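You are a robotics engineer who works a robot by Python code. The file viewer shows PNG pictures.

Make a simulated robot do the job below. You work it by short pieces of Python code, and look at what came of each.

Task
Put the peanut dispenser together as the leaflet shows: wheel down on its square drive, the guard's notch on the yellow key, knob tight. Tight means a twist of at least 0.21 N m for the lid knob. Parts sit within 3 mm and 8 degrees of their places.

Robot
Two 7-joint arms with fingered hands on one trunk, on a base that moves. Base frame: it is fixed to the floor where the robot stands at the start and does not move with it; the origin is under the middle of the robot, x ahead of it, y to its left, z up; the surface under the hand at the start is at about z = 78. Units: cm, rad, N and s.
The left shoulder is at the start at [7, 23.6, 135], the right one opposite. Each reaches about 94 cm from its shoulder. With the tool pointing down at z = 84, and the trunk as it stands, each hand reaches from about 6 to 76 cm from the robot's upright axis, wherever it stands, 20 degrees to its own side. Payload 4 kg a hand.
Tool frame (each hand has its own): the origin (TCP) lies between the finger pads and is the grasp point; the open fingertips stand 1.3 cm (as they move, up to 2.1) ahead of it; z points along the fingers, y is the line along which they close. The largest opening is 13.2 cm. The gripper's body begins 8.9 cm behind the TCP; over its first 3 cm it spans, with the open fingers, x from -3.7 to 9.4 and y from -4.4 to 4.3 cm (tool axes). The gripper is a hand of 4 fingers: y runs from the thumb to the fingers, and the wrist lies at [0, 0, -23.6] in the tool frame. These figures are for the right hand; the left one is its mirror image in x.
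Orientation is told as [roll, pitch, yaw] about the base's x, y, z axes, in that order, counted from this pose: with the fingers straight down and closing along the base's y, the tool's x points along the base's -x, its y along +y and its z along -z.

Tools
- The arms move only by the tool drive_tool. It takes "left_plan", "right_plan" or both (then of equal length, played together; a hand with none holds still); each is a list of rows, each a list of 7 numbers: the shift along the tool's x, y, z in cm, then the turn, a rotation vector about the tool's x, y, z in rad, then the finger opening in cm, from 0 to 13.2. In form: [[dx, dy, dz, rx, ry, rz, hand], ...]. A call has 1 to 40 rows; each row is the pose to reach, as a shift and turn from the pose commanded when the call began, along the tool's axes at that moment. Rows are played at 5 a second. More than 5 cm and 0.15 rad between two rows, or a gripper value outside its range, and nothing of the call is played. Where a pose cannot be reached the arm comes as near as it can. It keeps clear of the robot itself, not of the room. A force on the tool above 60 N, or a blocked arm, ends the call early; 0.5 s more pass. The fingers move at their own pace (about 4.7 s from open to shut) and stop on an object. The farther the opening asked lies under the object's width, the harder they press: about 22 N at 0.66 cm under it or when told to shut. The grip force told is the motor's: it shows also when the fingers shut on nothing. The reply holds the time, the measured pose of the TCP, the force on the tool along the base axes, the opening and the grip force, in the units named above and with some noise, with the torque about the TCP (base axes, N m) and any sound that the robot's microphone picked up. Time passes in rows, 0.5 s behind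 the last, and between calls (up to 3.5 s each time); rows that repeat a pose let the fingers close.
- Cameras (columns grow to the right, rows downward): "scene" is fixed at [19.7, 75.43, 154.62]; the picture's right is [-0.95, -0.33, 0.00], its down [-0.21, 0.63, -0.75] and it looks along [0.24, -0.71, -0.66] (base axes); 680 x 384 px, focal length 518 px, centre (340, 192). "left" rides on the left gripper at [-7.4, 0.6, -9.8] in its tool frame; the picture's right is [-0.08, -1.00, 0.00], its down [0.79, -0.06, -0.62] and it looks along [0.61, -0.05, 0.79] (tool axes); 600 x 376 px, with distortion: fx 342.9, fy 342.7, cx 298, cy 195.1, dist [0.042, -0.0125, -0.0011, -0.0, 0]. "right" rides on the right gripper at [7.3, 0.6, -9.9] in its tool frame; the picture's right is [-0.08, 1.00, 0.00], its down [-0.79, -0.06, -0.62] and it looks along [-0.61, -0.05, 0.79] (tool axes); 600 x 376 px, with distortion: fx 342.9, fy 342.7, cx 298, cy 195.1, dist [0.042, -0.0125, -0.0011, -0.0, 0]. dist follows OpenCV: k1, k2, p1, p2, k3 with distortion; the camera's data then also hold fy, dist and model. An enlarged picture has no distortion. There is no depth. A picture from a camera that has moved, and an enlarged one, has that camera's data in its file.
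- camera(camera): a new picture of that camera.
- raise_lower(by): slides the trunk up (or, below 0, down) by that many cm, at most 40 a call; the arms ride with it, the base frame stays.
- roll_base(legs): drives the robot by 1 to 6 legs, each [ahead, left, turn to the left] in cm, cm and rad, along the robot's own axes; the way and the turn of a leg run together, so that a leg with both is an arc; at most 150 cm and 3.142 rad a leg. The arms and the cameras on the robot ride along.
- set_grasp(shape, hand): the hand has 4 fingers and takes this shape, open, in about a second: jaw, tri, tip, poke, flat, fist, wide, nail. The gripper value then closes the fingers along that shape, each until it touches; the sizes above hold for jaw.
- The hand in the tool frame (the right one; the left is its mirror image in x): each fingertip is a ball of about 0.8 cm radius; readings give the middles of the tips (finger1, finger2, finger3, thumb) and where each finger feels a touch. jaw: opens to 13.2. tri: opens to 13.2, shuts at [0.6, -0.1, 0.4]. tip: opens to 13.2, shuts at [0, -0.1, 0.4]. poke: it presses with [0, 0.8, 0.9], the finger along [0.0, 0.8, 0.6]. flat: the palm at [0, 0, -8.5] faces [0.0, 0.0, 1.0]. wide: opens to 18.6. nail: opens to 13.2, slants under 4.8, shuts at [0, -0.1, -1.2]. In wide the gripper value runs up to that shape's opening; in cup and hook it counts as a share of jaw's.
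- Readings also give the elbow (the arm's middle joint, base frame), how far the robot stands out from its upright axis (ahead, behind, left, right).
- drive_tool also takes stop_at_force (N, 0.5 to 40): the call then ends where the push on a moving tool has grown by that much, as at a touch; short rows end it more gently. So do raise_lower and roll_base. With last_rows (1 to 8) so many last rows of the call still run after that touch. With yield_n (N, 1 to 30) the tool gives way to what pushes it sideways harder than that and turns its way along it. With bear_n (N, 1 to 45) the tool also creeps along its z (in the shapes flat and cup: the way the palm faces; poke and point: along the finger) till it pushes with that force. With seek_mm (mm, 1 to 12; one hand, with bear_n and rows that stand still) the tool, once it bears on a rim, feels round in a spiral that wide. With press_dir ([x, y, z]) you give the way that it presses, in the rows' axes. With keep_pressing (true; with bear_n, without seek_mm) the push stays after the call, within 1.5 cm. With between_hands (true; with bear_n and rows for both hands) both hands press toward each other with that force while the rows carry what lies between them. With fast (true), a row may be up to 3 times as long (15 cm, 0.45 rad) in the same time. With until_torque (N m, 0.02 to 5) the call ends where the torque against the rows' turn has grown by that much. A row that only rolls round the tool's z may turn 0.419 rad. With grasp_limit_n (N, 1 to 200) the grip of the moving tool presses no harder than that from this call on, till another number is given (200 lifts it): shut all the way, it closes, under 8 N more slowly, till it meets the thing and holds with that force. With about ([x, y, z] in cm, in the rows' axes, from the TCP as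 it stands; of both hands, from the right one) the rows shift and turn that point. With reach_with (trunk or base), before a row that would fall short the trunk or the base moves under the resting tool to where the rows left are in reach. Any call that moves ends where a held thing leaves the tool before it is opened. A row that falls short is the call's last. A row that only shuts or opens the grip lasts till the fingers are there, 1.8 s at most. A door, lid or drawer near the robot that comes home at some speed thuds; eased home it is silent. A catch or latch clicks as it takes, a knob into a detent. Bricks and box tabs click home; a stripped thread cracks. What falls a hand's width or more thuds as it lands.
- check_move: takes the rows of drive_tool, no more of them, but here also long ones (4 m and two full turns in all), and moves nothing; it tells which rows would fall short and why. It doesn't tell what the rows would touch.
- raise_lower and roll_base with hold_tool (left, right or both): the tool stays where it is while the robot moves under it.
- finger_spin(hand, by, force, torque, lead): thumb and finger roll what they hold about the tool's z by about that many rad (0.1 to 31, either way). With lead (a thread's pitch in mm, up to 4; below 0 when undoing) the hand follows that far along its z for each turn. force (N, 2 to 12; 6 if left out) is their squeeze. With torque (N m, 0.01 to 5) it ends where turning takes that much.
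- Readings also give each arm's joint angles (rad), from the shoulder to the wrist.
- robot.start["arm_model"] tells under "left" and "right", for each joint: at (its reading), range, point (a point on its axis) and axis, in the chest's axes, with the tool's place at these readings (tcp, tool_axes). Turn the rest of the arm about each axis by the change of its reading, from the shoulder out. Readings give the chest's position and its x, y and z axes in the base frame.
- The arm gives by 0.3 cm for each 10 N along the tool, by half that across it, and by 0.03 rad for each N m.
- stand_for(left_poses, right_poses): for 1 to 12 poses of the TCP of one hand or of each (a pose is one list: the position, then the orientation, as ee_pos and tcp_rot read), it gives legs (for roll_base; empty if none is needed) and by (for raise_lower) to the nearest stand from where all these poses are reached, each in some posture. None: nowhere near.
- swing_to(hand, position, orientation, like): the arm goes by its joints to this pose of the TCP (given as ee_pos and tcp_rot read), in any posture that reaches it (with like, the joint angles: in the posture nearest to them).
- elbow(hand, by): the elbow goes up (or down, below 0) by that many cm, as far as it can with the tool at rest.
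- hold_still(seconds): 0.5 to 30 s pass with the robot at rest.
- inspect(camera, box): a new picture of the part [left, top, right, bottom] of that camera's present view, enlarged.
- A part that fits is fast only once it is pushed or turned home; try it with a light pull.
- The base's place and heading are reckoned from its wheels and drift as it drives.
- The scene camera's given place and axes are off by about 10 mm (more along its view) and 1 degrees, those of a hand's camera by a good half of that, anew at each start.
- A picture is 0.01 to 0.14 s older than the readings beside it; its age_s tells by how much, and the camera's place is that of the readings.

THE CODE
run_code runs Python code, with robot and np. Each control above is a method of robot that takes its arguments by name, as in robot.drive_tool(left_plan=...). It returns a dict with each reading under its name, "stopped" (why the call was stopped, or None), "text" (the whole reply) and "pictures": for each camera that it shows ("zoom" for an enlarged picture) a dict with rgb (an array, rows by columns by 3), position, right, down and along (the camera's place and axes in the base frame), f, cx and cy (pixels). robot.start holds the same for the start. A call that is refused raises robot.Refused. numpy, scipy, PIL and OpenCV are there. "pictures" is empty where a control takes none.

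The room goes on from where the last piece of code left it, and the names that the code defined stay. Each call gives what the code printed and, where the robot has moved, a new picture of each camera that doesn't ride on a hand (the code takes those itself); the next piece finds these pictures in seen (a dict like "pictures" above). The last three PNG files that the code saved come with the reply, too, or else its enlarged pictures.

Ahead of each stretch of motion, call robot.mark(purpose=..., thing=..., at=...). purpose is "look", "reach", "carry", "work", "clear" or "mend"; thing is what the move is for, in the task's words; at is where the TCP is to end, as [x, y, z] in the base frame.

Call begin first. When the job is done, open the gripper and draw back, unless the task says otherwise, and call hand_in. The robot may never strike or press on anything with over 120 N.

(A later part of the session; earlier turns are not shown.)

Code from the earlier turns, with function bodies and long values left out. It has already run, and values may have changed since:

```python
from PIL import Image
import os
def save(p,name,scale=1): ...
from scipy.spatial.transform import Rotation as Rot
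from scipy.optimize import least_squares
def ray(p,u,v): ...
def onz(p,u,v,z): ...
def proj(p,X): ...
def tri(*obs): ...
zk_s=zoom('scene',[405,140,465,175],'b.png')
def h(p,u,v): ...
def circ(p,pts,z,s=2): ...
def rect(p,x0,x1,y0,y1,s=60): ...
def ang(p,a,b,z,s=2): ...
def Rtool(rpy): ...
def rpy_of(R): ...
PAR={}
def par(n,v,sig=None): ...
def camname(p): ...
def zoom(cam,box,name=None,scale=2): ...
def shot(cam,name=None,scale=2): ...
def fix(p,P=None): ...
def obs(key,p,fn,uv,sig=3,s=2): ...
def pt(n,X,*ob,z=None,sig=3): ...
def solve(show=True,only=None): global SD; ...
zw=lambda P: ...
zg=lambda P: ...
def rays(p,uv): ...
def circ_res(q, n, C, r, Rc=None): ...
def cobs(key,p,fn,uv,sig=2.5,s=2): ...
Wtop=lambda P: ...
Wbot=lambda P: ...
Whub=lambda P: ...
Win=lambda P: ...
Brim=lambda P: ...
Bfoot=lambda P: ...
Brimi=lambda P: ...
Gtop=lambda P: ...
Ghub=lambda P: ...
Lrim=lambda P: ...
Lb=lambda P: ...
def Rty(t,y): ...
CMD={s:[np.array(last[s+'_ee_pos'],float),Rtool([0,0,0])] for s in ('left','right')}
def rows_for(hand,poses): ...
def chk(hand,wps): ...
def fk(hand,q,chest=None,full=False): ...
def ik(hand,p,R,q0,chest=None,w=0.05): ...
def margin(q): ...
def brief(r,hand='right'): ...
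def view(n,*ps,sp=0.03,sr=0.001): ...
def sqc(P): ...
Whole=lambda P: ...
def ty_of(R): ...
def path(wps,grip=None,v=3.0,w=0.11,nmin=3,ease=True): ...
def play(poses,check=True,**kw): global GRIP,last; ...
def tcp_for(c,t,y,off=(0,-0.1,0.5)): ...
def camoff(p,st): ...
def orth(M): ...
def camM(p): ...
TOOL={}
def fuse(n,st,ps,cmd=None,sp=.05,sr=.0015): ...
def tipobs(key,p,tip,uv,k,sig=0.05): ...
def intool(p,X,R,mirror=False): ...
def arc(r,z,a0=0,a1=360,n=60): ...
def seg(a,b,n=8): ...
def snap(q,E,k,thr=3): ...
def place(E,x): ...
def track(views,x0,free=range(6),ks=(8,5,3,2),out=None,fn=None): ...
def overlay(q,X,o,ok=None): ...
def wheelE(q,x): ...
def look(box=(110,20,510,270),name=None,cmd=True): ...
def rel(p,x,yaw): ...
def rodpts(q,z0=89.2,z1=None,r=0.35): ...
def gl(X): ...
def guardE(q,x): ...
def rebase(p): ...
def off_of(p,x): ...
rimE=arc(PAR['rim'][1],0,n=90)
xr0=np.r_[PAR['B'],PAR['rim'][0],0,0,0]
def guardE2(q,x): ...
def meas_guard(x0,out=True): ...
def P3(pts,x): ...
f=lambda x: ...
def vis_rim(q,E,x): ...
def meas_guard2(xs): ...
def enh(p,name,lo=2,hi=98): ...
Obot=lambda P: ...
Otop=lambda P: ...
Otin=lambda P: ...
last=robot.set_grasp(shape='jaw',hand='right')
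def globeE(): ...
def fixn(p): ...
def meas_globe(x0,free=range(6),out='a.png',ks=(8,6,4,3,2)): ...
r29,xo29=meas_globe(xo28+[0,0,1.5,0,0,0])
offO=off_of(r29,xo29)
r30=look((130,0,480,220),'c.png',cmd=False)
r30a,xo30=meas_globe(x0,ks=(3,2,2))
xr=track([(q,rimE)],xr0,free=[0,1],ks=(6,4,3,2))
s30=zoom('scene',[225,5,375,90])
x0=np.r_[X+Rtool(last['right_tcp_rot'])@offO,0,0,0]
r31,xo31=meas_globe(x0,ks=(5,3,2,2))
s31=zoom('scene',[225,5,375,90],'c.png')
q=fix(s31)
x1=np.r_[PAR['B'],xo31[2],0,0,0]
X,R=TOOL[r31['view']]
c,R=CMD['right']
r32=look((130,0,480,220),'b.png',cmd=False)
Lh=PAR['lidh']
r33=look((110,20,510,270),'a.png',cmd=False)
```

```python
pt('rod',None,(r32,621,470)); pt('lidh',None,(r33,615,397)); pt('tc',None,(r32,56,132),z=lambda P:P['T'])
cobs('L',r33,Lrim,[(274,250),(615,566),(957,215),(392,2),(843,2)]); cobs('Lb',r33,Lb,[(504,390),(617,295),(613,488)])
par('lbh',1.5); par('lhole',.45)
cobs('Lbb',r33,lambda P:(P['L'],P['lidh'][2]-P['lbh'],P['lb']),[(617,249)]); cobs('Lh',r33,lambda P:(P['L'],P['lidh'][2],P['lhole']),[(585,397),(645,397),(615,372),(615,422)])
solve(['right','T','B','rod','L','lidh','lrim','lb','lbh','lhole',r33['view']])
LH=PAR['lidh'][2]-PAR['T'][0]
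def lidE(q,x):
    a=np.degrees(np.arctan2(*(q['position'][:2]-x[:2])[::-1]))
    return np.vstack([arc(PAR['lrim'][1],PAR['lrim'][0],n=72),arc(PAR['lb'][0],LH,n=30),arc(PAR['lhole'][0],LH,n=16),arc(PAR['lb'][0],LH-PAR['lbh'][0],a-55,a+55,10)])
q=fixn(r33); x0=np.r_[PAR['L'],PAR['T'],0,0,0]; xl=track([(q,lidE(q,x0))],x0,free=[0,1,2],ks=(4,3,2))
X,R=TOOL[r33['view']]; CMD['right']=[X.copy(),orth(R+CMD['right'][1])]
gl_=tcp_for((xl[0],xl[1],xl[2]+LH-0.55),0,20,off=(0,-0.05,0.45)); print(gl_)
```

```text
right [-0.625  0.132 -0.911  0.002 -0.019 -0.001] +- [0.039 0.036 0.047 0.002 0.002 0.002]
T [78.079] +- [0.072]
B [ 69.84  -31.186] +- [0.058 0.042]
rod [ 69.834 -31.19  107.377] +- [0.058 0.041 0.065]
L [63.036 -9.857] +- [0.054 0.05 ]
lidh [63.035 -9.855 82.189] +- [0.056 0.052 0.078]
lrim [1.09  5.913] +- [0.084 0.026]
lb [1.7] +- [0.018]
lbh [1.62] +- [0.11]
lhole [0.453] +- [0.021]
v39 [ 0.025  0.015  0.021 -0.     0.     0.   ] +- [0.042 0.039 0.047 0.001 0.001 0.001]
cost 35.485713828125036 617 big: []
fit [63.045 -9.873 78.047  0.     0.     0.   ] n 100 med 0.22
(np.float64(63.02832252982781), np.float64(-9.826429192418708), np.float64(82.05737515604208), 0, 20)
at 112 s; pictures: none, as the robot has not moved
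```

```python
gl_=tcp_for((xl[0],xl[1],xl[2]+LH-0.62),0,20,off=(0,-0.05,0.45))
robot.mark(purpose='reach',thing='lid',at=list(gl_[:3]))
ps=path([gl_],grip=5.0,v=1.0); ps+=[(ps[-1][0],ps[-1][1],2.0)]*8
play(ps,grasp_limit_n=7)
def meas_lid(x0,yw=20,ks=(10,6,4,3,2),free=(0,1,2,3,4)):
    p=look((90,0,530,275),cmd=False); q=fix(p); x=track([(q,lidE(q,x0))],x0,free=free,ks=ks,out=['a.png']); rel(p,x,yw); return p,x
r34,xl34=meas_lid(xl)
```

```text
t 115.4 stop None pos [63.01, -9.93, 81.92] rot [ 0.    0.   19.88] F [0.6, -0.9, 1.4] Tq [0.06, 0.06, 0.0] open 2.83 grip 7.3
  tips [[2.29, 1.79, 0.33], [0.03, 2.39, 0.61], [-2.34, 1.88, 0.46], [0.02, -2.41, 0.28]] q [1.461, 0.168, -2.183, 1.162, -0.942, 0.131, 0.724]
  extra {'left_mean force': [-0.01, 0.0, -0.28], 'right_mean force': [0.31, -0.76, 1.32], 'right_touch': [None, [-0.14, 2.03, 1.25], None, [0.01, -1.47, 0.24]], "right joints allow a turn about the tool's z of": [2.793, -3.84]}
  cmd [63.028 -9.826 81.987] pics []
tool (array([63.078, -9.884, 81.899]), array([-0.005, 19.961,  0.045]))
fit [63.053 -9.817 78.083 -0.009 -0.094  0.   ] n 97 med 0.23
part - pinch (fwd,left,up) [-0.     0.171 -3.376] yaw rel -19.9610598079129
at 115 s; pictures: scene, a.png
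```

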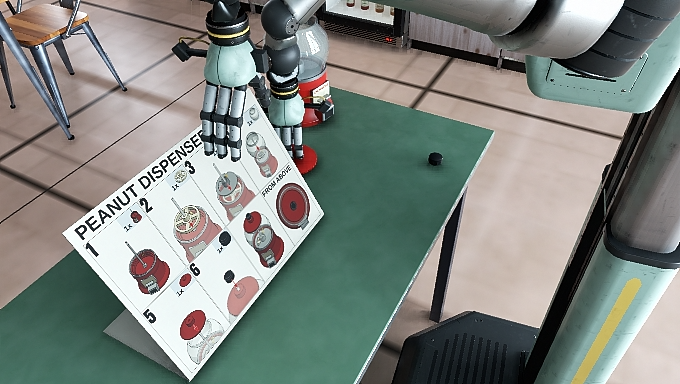

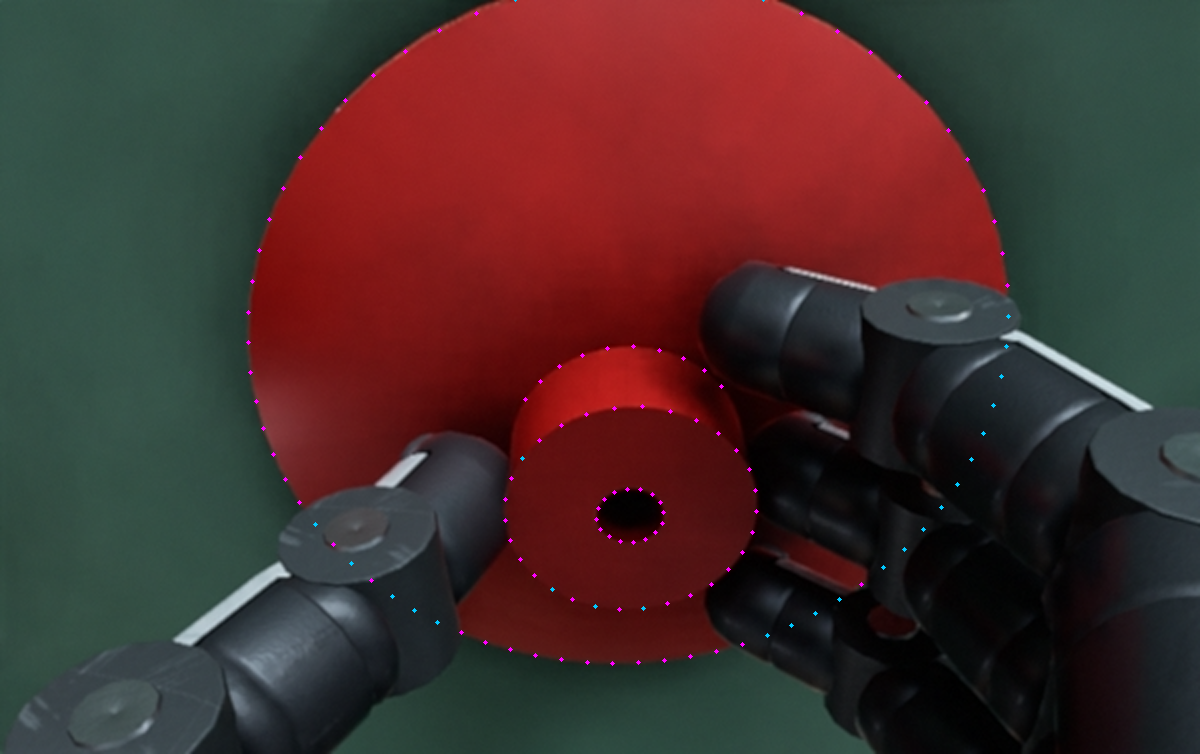

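```python
robot.mark(purpose='carry',thing='lid',at=[69.8,-31.2,106])
c=CMD['right'][0]
play(path([(c[0],c[1],c[2]+2.2,0,20)],v=0.7))
r35,xl35=meas_lid(xl34+[0,0,2.2,0,0,0],ks=(14,10,6,4,3,2))
```

```text
t 116.8 stop None pos [63.05, -10.04, 84.03] rot [-0.23  0.   20.  ] F [0.3, -0.3, -1.5] Tq [0.0, -0.03, 0.0] open 2.65 grip 7.5
  tips [[2.2, 1.69, 0.39], [0.03, 2.39, 0.61], [-2.27, 1.82, 0.35], [0.01, -2.29, 0.27]] q [1.501, 0.19, -2.162, 1.218, -0.976, 0.126, 0.74]
  extra {'right_touch': [None, [0.08, 1.86, 0.56], None, [0.0, -1.52, 0.3]], "right joints allow a turn about the tool's z of": [2.618, -4.014]}
  cmd [63.028 -9.826 84.187] pics []
tool (array([ 63.089, -10.027,  84.065]), array([-0.015, 20.01 , -0.214]))
fit [ 63.092 -10.046  80.205  -3.232  -1.125   0.   ] n 97 med 0.2
part - pinch (fwd,left,up) [-0.004  0.083 -3.421] yaw rel -20.009830532386264
at 117 s; pictures: scene, a.png
```

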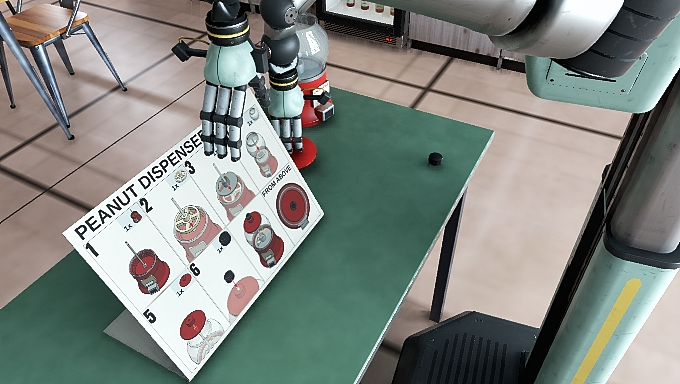

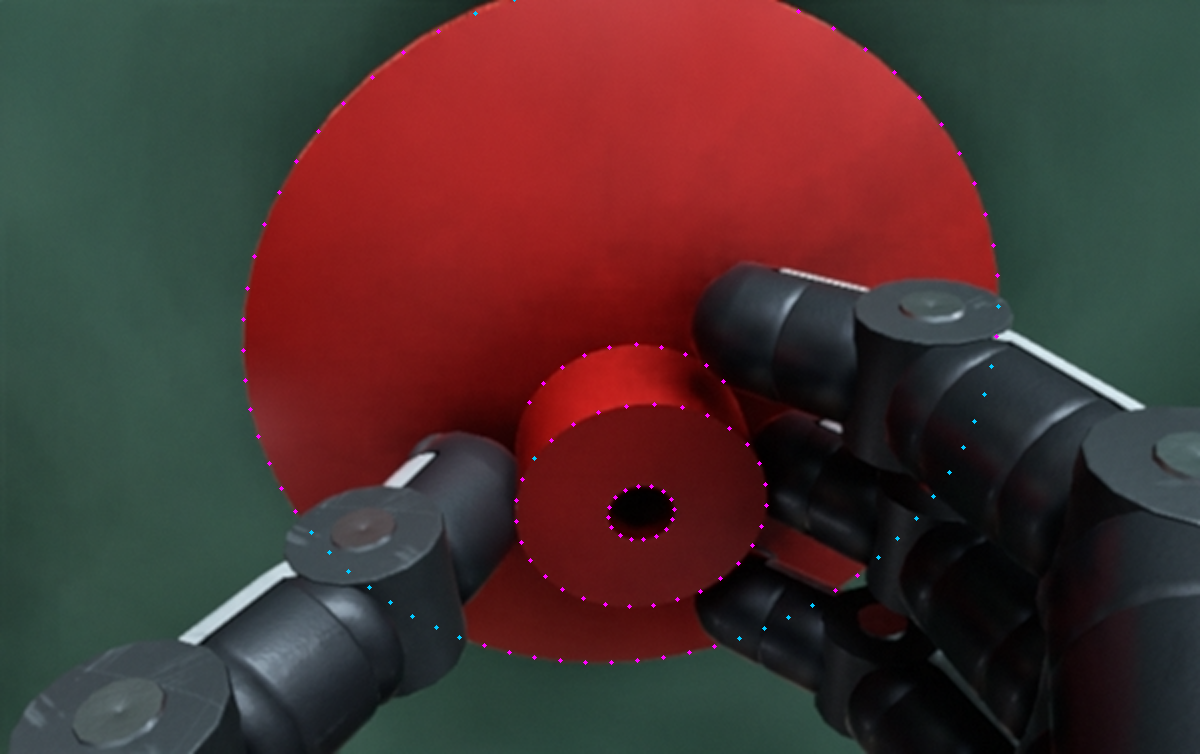

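```python
def Robj(x): return Rot.from_euler('zxy',[x[5],x[3],x[4]],degrees=True).as_matrix()
X,R=TOOL[r35['view']]; offL=off_of(r35,xl35); CMD['right']=[X.copy(),orth(R+CMD['right'][1])]
Rl=Robj(xl35).T@R; tl,yl,rl=ty_of(Rl); print(tl,yl,rl)
hv=tuple(np.r_[PAR['rod'][:2],108.0]-Rl@offL)+(tl,yl,rl); print(hv)
ps=path([(62.3,-11,96,tl/2,yl,rl/2),(63,-13.5,107,tl,yl,rl),(65,-20,112.4,tl,yl,rl),(68.5,-28,112.4,tl,yl,rl),hv],v=2.2)
print(np.array([np.r_[np.linalg.norm(p[0][:2]-PAR['B']),p[0][2]-3.86] for p in ps]).round(1).tolist())
play(ps)
```

```text
0.0357635342157218 20.040918252019015 3.2072735907293497
(np.float64(69.90736892419508), np.float64(-31.38820828410915), np.float64(111.85498366066324), np.float64(0.0357635342157218), np.float64(20.040918252019015), np.float64(3.2072735907293497))
[[22.2, 80.9], [22.2, 82.5], [22.2, 84.6], [22.1, 86.7], [21.9, 88.8], [21.7, 90.8], [21.5, 92.9], [21.1, 95.1], [20.8, 97.3], [20.3, 99.4], [19.7, 101.4], [19.0, 103.1], [17.9, 104.8], [16.3, 106.5], [14.4, 107.9], [12.5, 108.5], [10.6, 108.5], [8.5, 108.5], [6.3, 108.5], [4.2, 108.5], [2.1, 108.4], [0.5, 108.1], [0.2, 108.0]]
t 122.4 stop None pos [69.88, -31.17, 111.74] rot [ 3.21 -0.17 20.11] F [-1.2, 0.0, -1.8] Tq [-0.02, -0.01, 0.0] open 2.49 grip 7.6
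  tips [[2.2, 1.69, 0.39], [0.03, 2.39, 0.61], [-2.27, 1.82, 0.35], [0.04, -2.27, 0.39]] q [2.037, 0.503, -2.3, 1.159, -1.262, 0.614, 0.251]
  extra {'right_touch': [None, [0.01, 1.81, 0.61], None, [-0.04, -1.58, 0.37]], "right joints allow a turn about the tool's z of": [2.793, -3.316]}
  cmd [ 69.907 -31.388 111.855] pics []
at 122 s; pictures: scene
```

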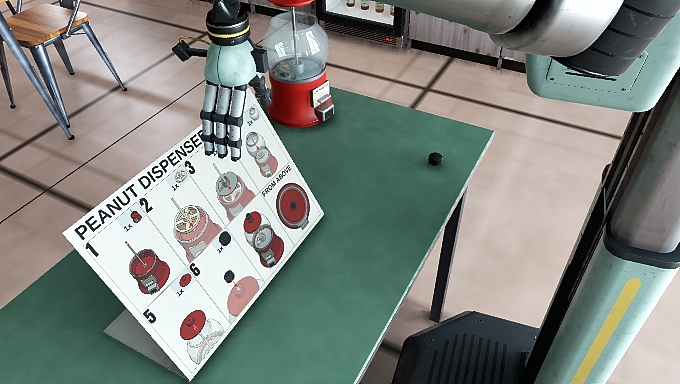

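```python
x0=np.r_[np.array(last['right_ee_pos'])+Rtool(last['right_tcp_rot'])@offL,0,0,0]
r36,xl36=meas_lid(x0)
s36=zoom('scene',[240,0,353,64],'c.png'); q=fix(s36)
overlay(q,np.vstack([place(np.vstack([arc(PAR['lrim'][1],PAR['lrim'][0]),arc(5.05,0)]),xl36)[:,:3],rodpts(q)]),'b.png')
print(proj(fix(r36),np.r_[PAR['tc'],PAR['T']])*2)
```

```text
tool (array([ 69.861, -31.238, 111.814]), array([ 0.077, 20.098,  3.172]))
fit [ 69.793 -30.977 107.909   1.379   0.287   0.   ] n 94 med 0.23
part - pinch (fwd,left,up) [ 0.025  0.344 -3.461] yaw rel -20.097872391855233
[[149.096 189.219]]
at 122 s; pictures: a.png, c.png, b.png
```

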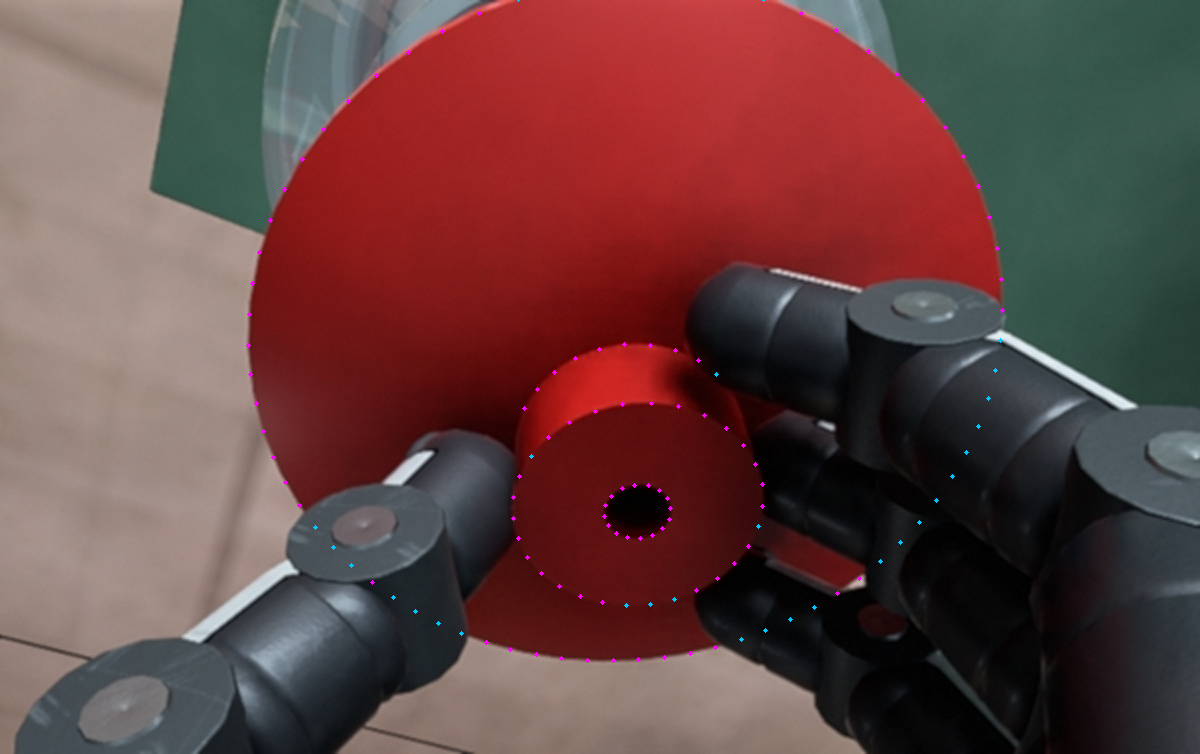

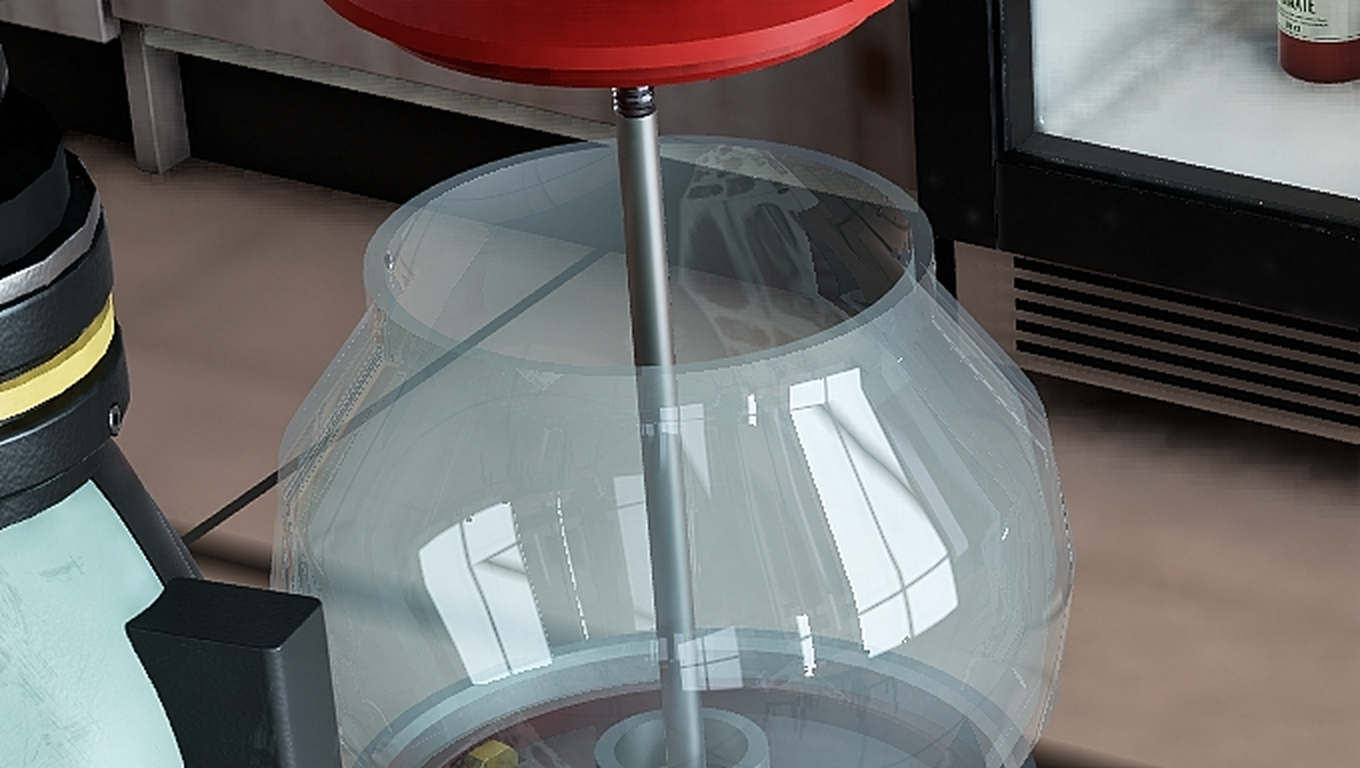

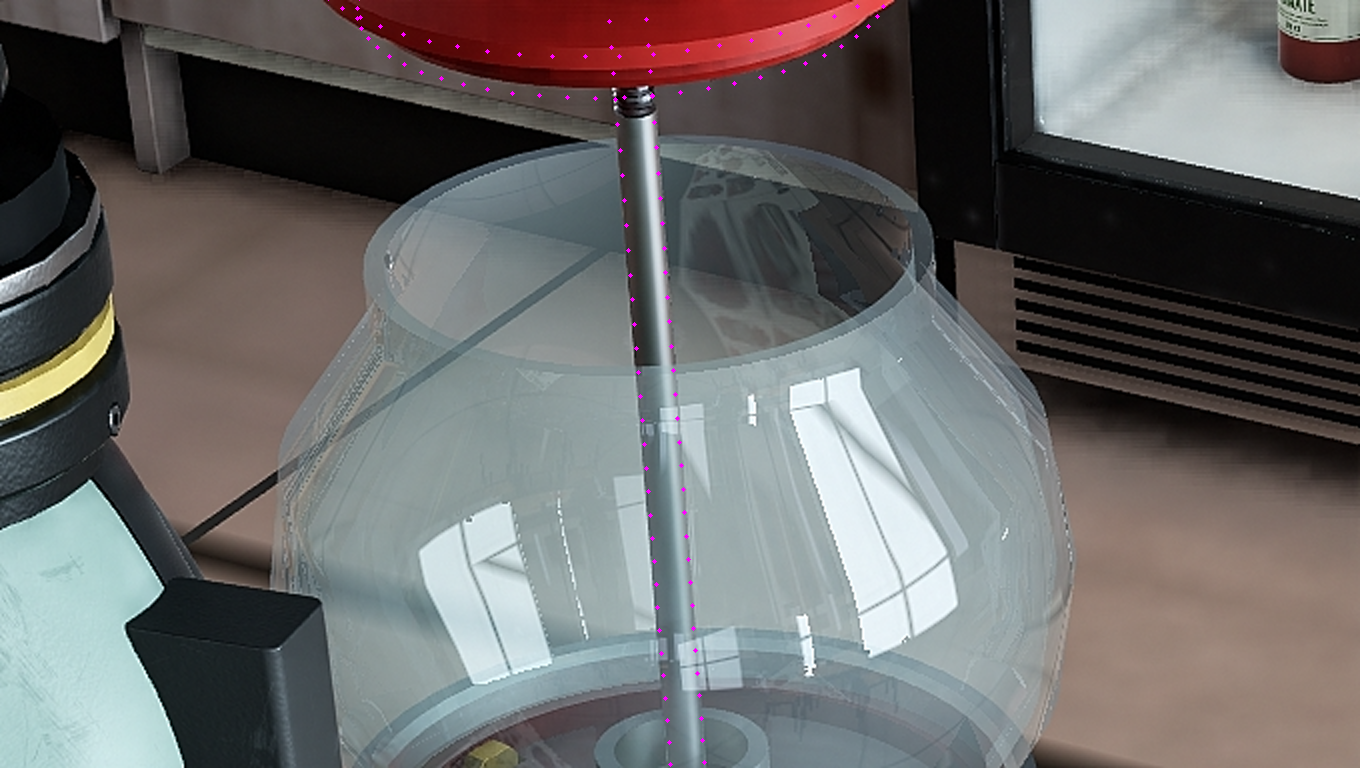

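```python
q=fix(r32)
def plc(E,x): return np.c_[E[:,:2]*x[3]+x[:2],np.full(len(E),x[2]),E[:,3:]]
Eb=np.vstack([arc(1,0,100,140,15),arc(1,0,-80,-40,15)])
xb=track([(q,Eb)],np.r_[PAR['B'],96.2,8.1],free=[1,3],ks=(8,5,3,2),fn=plc,out=['b.png'])
xt=track([(q,globeE())],np.r_[PAR['B'],90.3,0,0,0],free=[0,1,2],ks=(4,3,2))
q=fix(r36); Eb2=np.vstack([arc(1,0,112,125,8),arc(1,0,-90,-58,15)])
xb2=track([(q,Eb2)],xb,free=[1],ks=(8,5,3,2),fn=plc,out=['a.png'])
```

```text
fit [ 69.84  -31.223  96.2     8.312] n 18 med 1.02
fit [ 69.804 -31.18   90.252   0.      0.      0.   ] n 93 med 0.25
fit [ 69.84  -31.017  96.2     8.312] n 11 med 0.63
at 122 s; pictures: b.png, a.png
```

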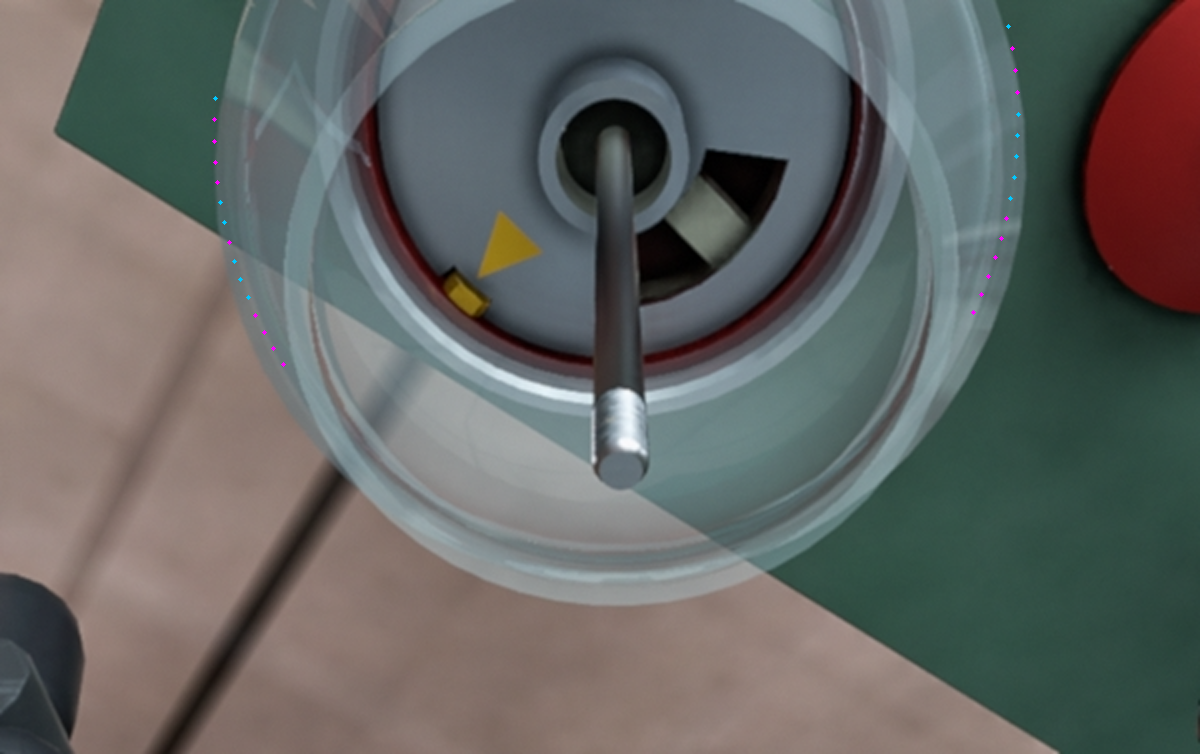

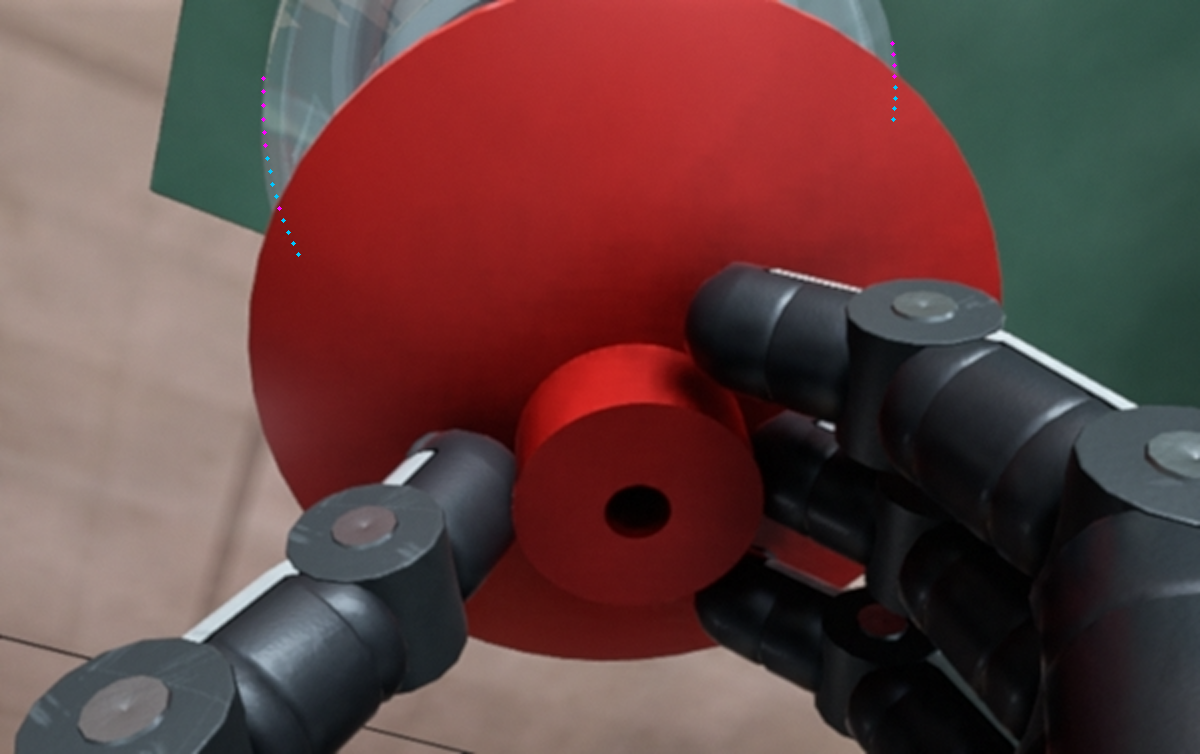

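```python
q=fix(r32); n=rays(r32,np.array([(217,170),(235,15),(1025,140),(999,5)])/2)
r=least_squares(lambda y:circ_res(q,n,[69.80,y[2],y[0]],y[1])*q['f'],[96.2,8.3,-31.18]); print(r.x,r.fun); zb,rb,_=r.x
q=fix(r36); n=rays(r36,np.array([(262,105),(280,3),(897,68),(882,3)])/2)
r=least_squares(lambda y:circ_res(q,n,[y[0],y[1],zb],rb)*q['f'],[69.8,-31.18]); print(r.x,r.fun)
r=least_squares(lambda y:circ_res(q,n,[69.8,y[1],zb],y[0])*q['f'],[rb,-31.18]); print(r.x,r.fun)
print(onz(q,150/2,189/2,PAR['T'][0]),PAR['tc'])
q=fix(s36); E=arc(PAR['lrim'][1],PAR['lrim'][0],50,180,50)
track([(q,E)],xl36,free=[0,2],ks=(3,2,2));track([(q,globeE())],np.r_[PAR['B'],90.3,0,0,0],free=[0,2],ks=(4,3,2))
```

```text
[ 97.629   7.978 -31.206] [-0.993  0.98   1.097 -1.076]
[ 69.778 -31.096] [-0.158  0.205  0.476 -0.428]
[  7.988 -31.089] [-0.248  0.251  0.409 -0.407]
[ 80.751 -47.367  78.079] [ 80.771 -47.406]
numpy/_core/fromnumeric.py:3860: RuntimeWarning: Mean of empty slice.
  return _methods._mean(a, axis=axis, dtype=dtype,
numpy/_core/_methods.py:144: RuntimeWarning: invalid value encountered in scalar divide
  ret = ret.dtype.type(ret / rcount)
fit [ 69.793 -30.977 107.909   1.379   0.287   0.   ] n 0 med nan
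fit [ 69.777 -31.186  90.3     0.      0.      0.   ] n 109 med 0.25
at 122 s; pictures: none, as the robot has not moved
```

```python
X,R=TOOL[r36['view']]; offL=off_of(r36,xl36); CMD['right']=[X.copy(),R.copy()]
Rl=Robj(xl36).T@R; tl,yl,rl=ty_of(Rl)
at=lambda z:tuple(np.r_[69.82,-31.11,z]-Rl@offL)+(tl,yl,rl)
play(path([at(107.45),at(101.8)],v=0.3,w=0.012),stop_at_force=3.5)
x0=np.r_[np.array(last['right_ee_pos'])+Rtool(last['right_tcp_rot'])@offL,0,0,0]
r37,xl37=meas_lid(x0)
s37=zoom('scene',[240,0,353,64],'c.png')
```

```text
t 127.8 stop stopped in row 23 (right hand): the force on the tool changed by as much as was asked; the commanded pose now lies on the row's line, as far along as the tool got pos [70.01, -31.22, 105.81] rot [ 1.83 -0.06 20.05] F [0.2, -0.6, 0.0] Tq [-0.06, 0.02, 0.0] open 2.51 grip 7.4
  tips [[2.2, 1.69, 0.39], [0.03, 2.39, 0.61], [-2.27, 1.82, 0.35], [0.04, -2.27, 0.39]] q [1.932, 0.515, -2.278, 1.18, -1.185, 0.511, 0.3]
  extra {'right_touch': [None, [-0.05, 1.8, 0.59], None, [0.01, -1.63, 0.42]], "right joints allow a turn about the tool's z of": [2.793, -3.316], 'stopped in row 23 (right hand)': "the force on the tool changed by as much as was asked; the commanded pose now lies on the row's line, as far along as the tool got"}
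  cmd [ 70.01 -31.22 105.81] pics []
tool (array([ 69.975, -31.255, 105.905]), array([ 0.045, 20.009,  1.793]))
fit [ 69.93  -31.115 102.036   0.205  -0.028   0.   ] n 94 med 0.25
part - pinch (fwd,left,up) [ 0.005  0.233 -3.426] yaw rel -20.009244128937013
at 128 s; pictures: scene, a.png, c.png
```

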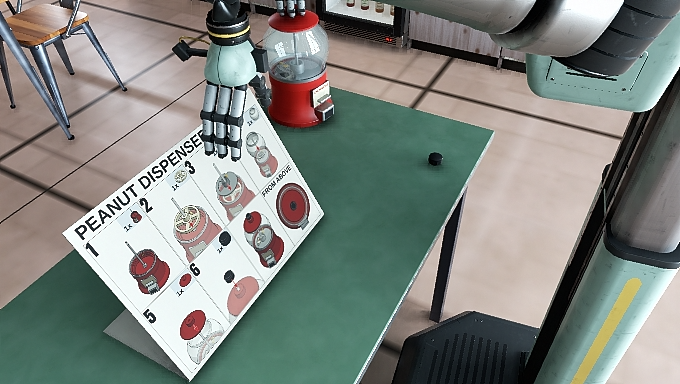

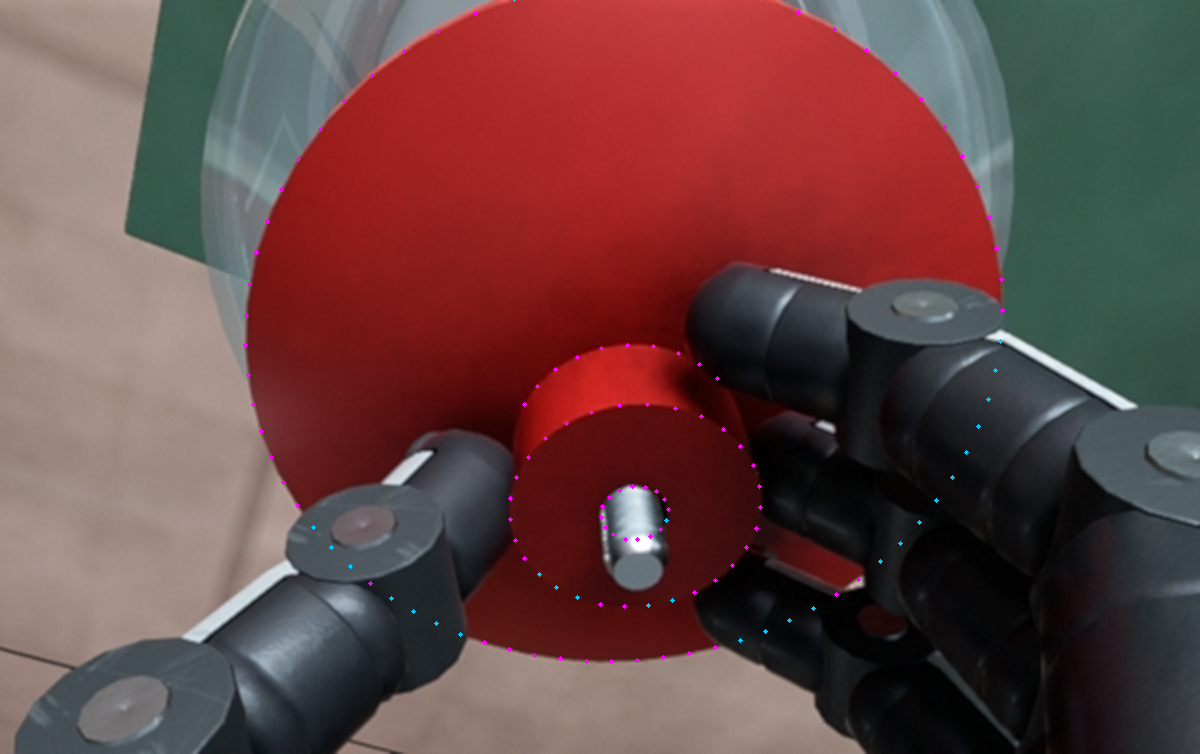

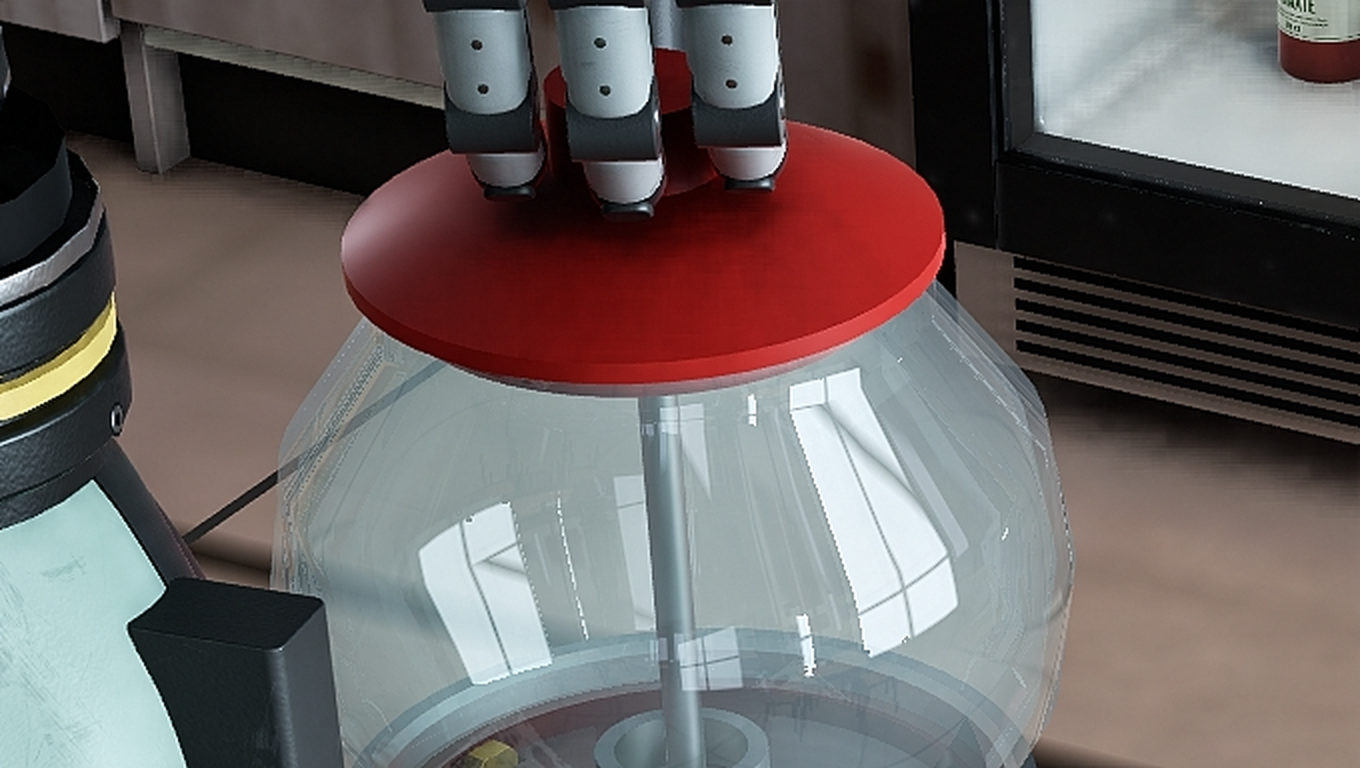

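```python
q=fix(zk_s); T=PAR['T'][0]
topv=[(542,350),(582,294),(668,270),(748,281),(826,323),(850,379),(815,432),(732,457),(640,444),(562,402)]
botv=[(554,511),(624,553),(718,562),(799,538)]; midv=[(631,487),(724,495),(806,472)]
for z in (1.6,1.8,2.0): print(z,circ(q,topv,T+z))
print('bot',circ(q,botv+[(531,447),(838,462)],T))
Bv=np.array([onz(q,u/2,v/2,T) for u,v in botv]); print(Bv,np.linalg.norm(np.diff(Bv,axis=0),axis=1))
zk2=zoom('scene',[415,147,455,170]); im=(np.clip(zk2['rgb']/90.,0,1)**.6*255).astype(np.uint8); Image.fromarray(im).resize((1360,768),Image.LANCZOS).save('a.png')
p6=zoom('scene',[195,222,290,292]); Image.fromarray(rect(p6,13.5,21.8,6,13.2,110)).save('b.png')
```

```text
1.6 (array([ 31.303, -20.578]), np.float64(1.602), 0.016)
1.8 (array([ 31.27, -20.32]), np.float64(1.598), 0.016)
2.0 (array([ 31.237, -20.062]), np.float64(1.593), 0.016)
bot (array([ 31.32 , -20.835]), np.float64(1.636), 0.016)
[[ 32.464 -19.661  78.079]
 [ 31.611 -19.199  78.079]
 [ 30.641 -19.363  78.079]
 [ 29.914 -20.03   78.079]] [0.97  0.984 0.987]
at 128 s; pictures: a.png, b.png
```

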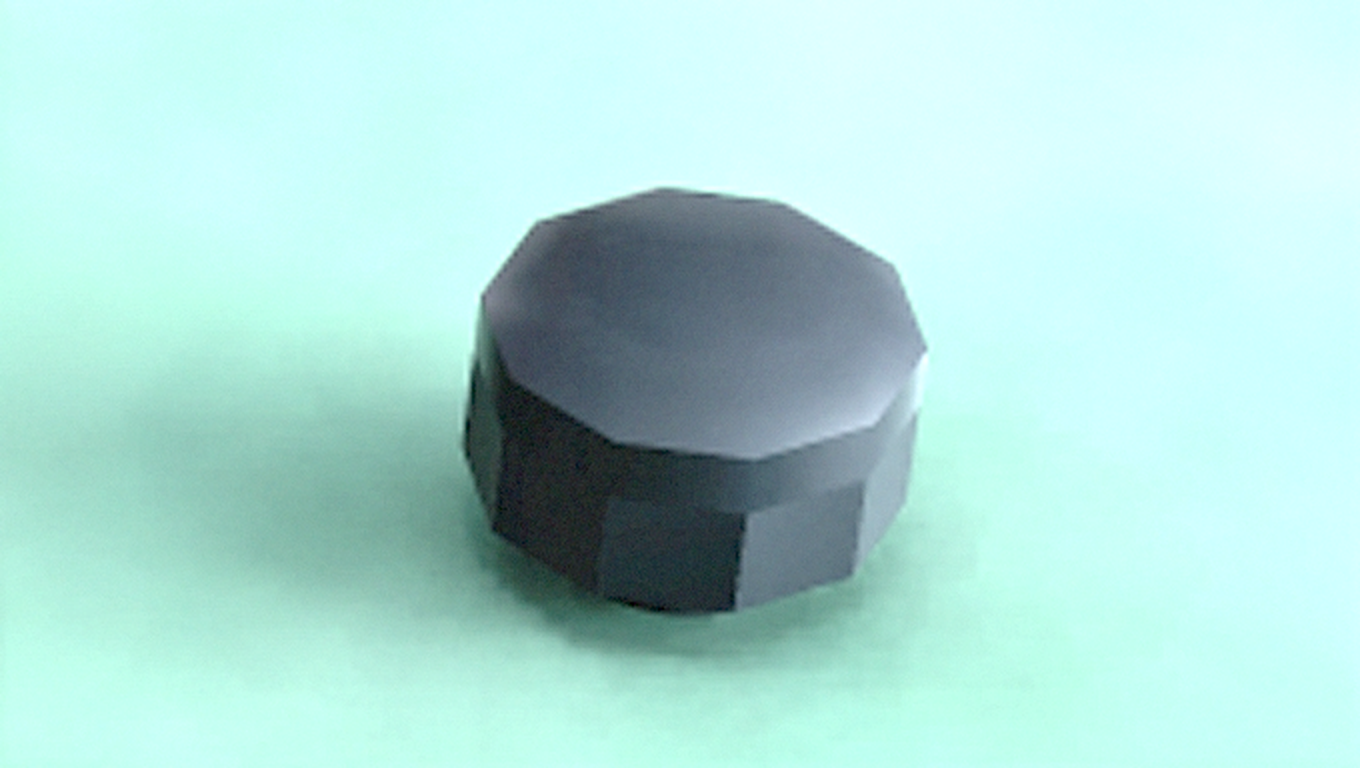

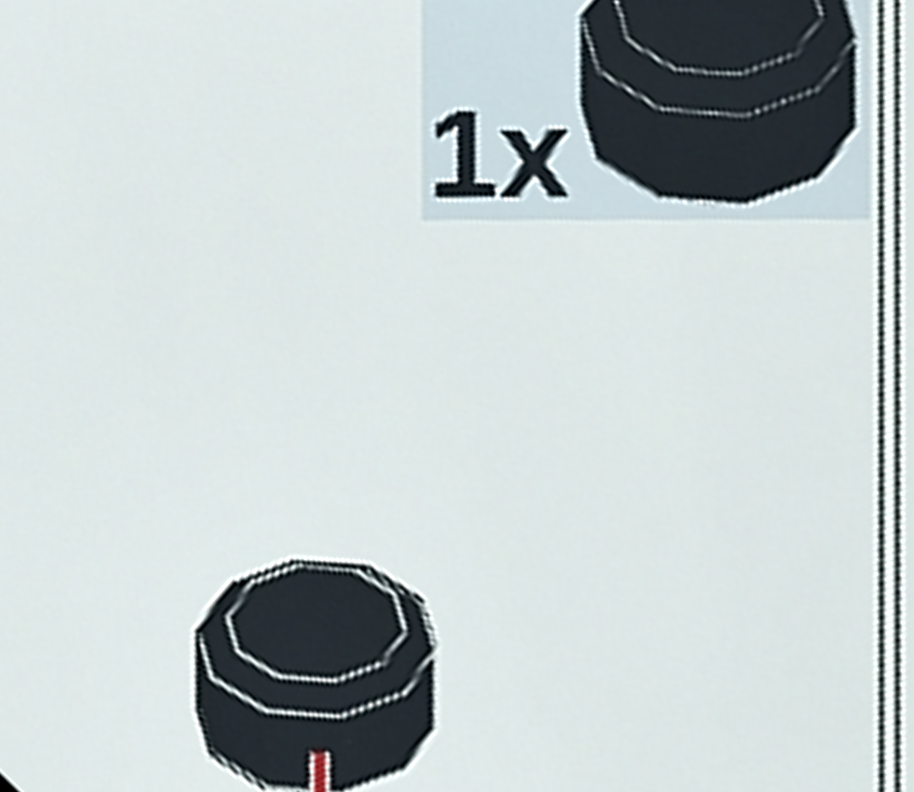

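```python
X,R=TOOL[r37['view']]; CMD['right']=[X.copy(),R.copy()]; c,R=CMD['right']
K=np.array([31.31,-20.79]); yk=79.7
way=[(60,-29.5,110,0,33),(46,-25,99,0,55),(35,-22,88,0,75),(K[0],K[1]-.3,T+4.3,0,yk)]
chk('right',[(c[0],c[1],110.5,0,20)]+way+[(K[0],K[1],T+1.4,0,yk),(35,-22,88,0,90),(48,-26,102,0,125),(60,-29.5,110,0,160),(69.8,-31.2,109.5,0,180),(69.8,-31.2,108,0,180),(69.8,-31.2,108,0,80),(69.8,-31.2,108,0,-20),(69.8,-31.2,108,0,-120)])
```

```text
every row is in reach
right fingertips at the last pose, as now bent (base frame): [[72.4, -30.1, 107.5], [71.8, -32.4, 107.3], [70.1, -34.1, 107.6], [67.7, -30.1, 107.6]]
at 128 s; pictures: scene
```

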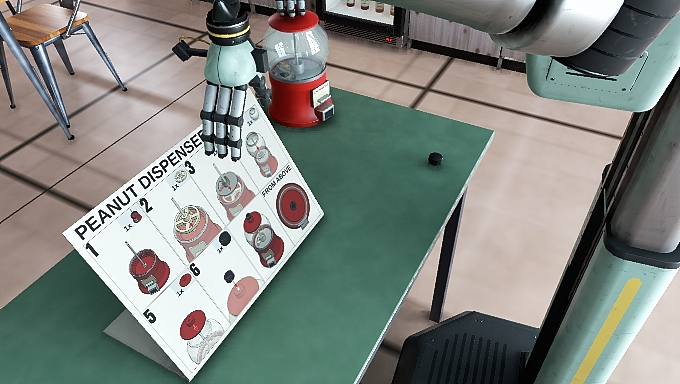

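```python
robot.mark(purpose='clear',thing='lid',at=[c[0],c[1],110.5])
play([(c,R,5.4),(c+[0,0,.05],R,5.4),(c+[0,0,.15],R,5.4)]+path([(c[0]-.3,c[1],110.5,0,20)],grip=5.4,v=2.0))
x0=np.r_[PAR['B'],102.04,0,0,0]; r38,xl38=meas_lid(x0); os.replace('a.png','b.png')
s38=zoom('scene',[240,0,353,64],'c.png'); q=fix(s38); track([(q,lidE(q,x0))],x0,free=[0,2,3,4],ks=(4,3,2))
robot.mark(purpose='reach',thing='knob',at=[K[0],K[1],T+1.45])
play(path(way,grip=5.0,v=3.0))
r39=look((150,20,450,208),cmd=False)
def bright(p,name,g=.55,top=140.):
    im=(np.clip(p['rgb']/top,0,1)**g*255).astype(np.uint8); Image.fromarray(im).resize((im.shape[1]*2,im.shape[0]*2),Image.LANCZOS).save(name)
bright(r39,'a.png')
```

```text
t 131.3 stop None pos [69.6, -31.31, 110.41] rot [ 0.29  0.   19.94] F [0.1, -0.8, 1.3] Tq [0.03, 0.03, 0.02] open 5.32 grip 0.1
  tips [[2.25, 3.44, 0.48], [0.06, 3.48, 0.59], [-2.33, 3.46, 0.47], [-0.03, -3.65, 0.4]] q [2.018, 0.515, -2.269, 1.21, -1.265, 0.525, 0.29]
  extra {"right joints allow a turn about the tool's z of": [2.793, -3.316]}
  cmd [ 69.675 -31.255 110.5  ] pics []
tool (array([ 69.567, -31.307, 110.489]), array([ 0.012, 19.986,  0.294]))
fit [ 69.849 -31.132 102.01    0.101   0.028   0.   ] n 101 med 0.19
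part - pinch (fwd,left,up) [ 0.325  0.165 -8.038] yaw rel -19.986374643628437
fit [ 69.869 -31.186 102.072   0.072  -0.076   0.   ] n 120 med 0.25
t 136.0 stop None pos [31.24, -21.29, 82.39] rot [ 0.29  0.34 79.98] F [-0.1, -0.6, -0.3] Tq [0.01, 0.01, 0.0] open 4.98 grip 0.0
  tips [[2.25, 3.35, 0.5], [-0.02, 3.36, 0.59], [-2.33, 3.31, 0.52], [0.05, -3.53, 0.39]] q [1.29, 0.81, -2.175, 2.267, -1.018, -0.648, -0.061]
  extra {"right joints allow a turn about the tool's z of": [3.142, -2.967]}
  cmd [ 31.31  -21.09   82.379] pics []
tool (array([ 31.318, -21.353,  82.44 ]), array([-0.288, 79.904,  0.339]))
at 136 s; pictures: scene, b.png, c.png, a.png
```

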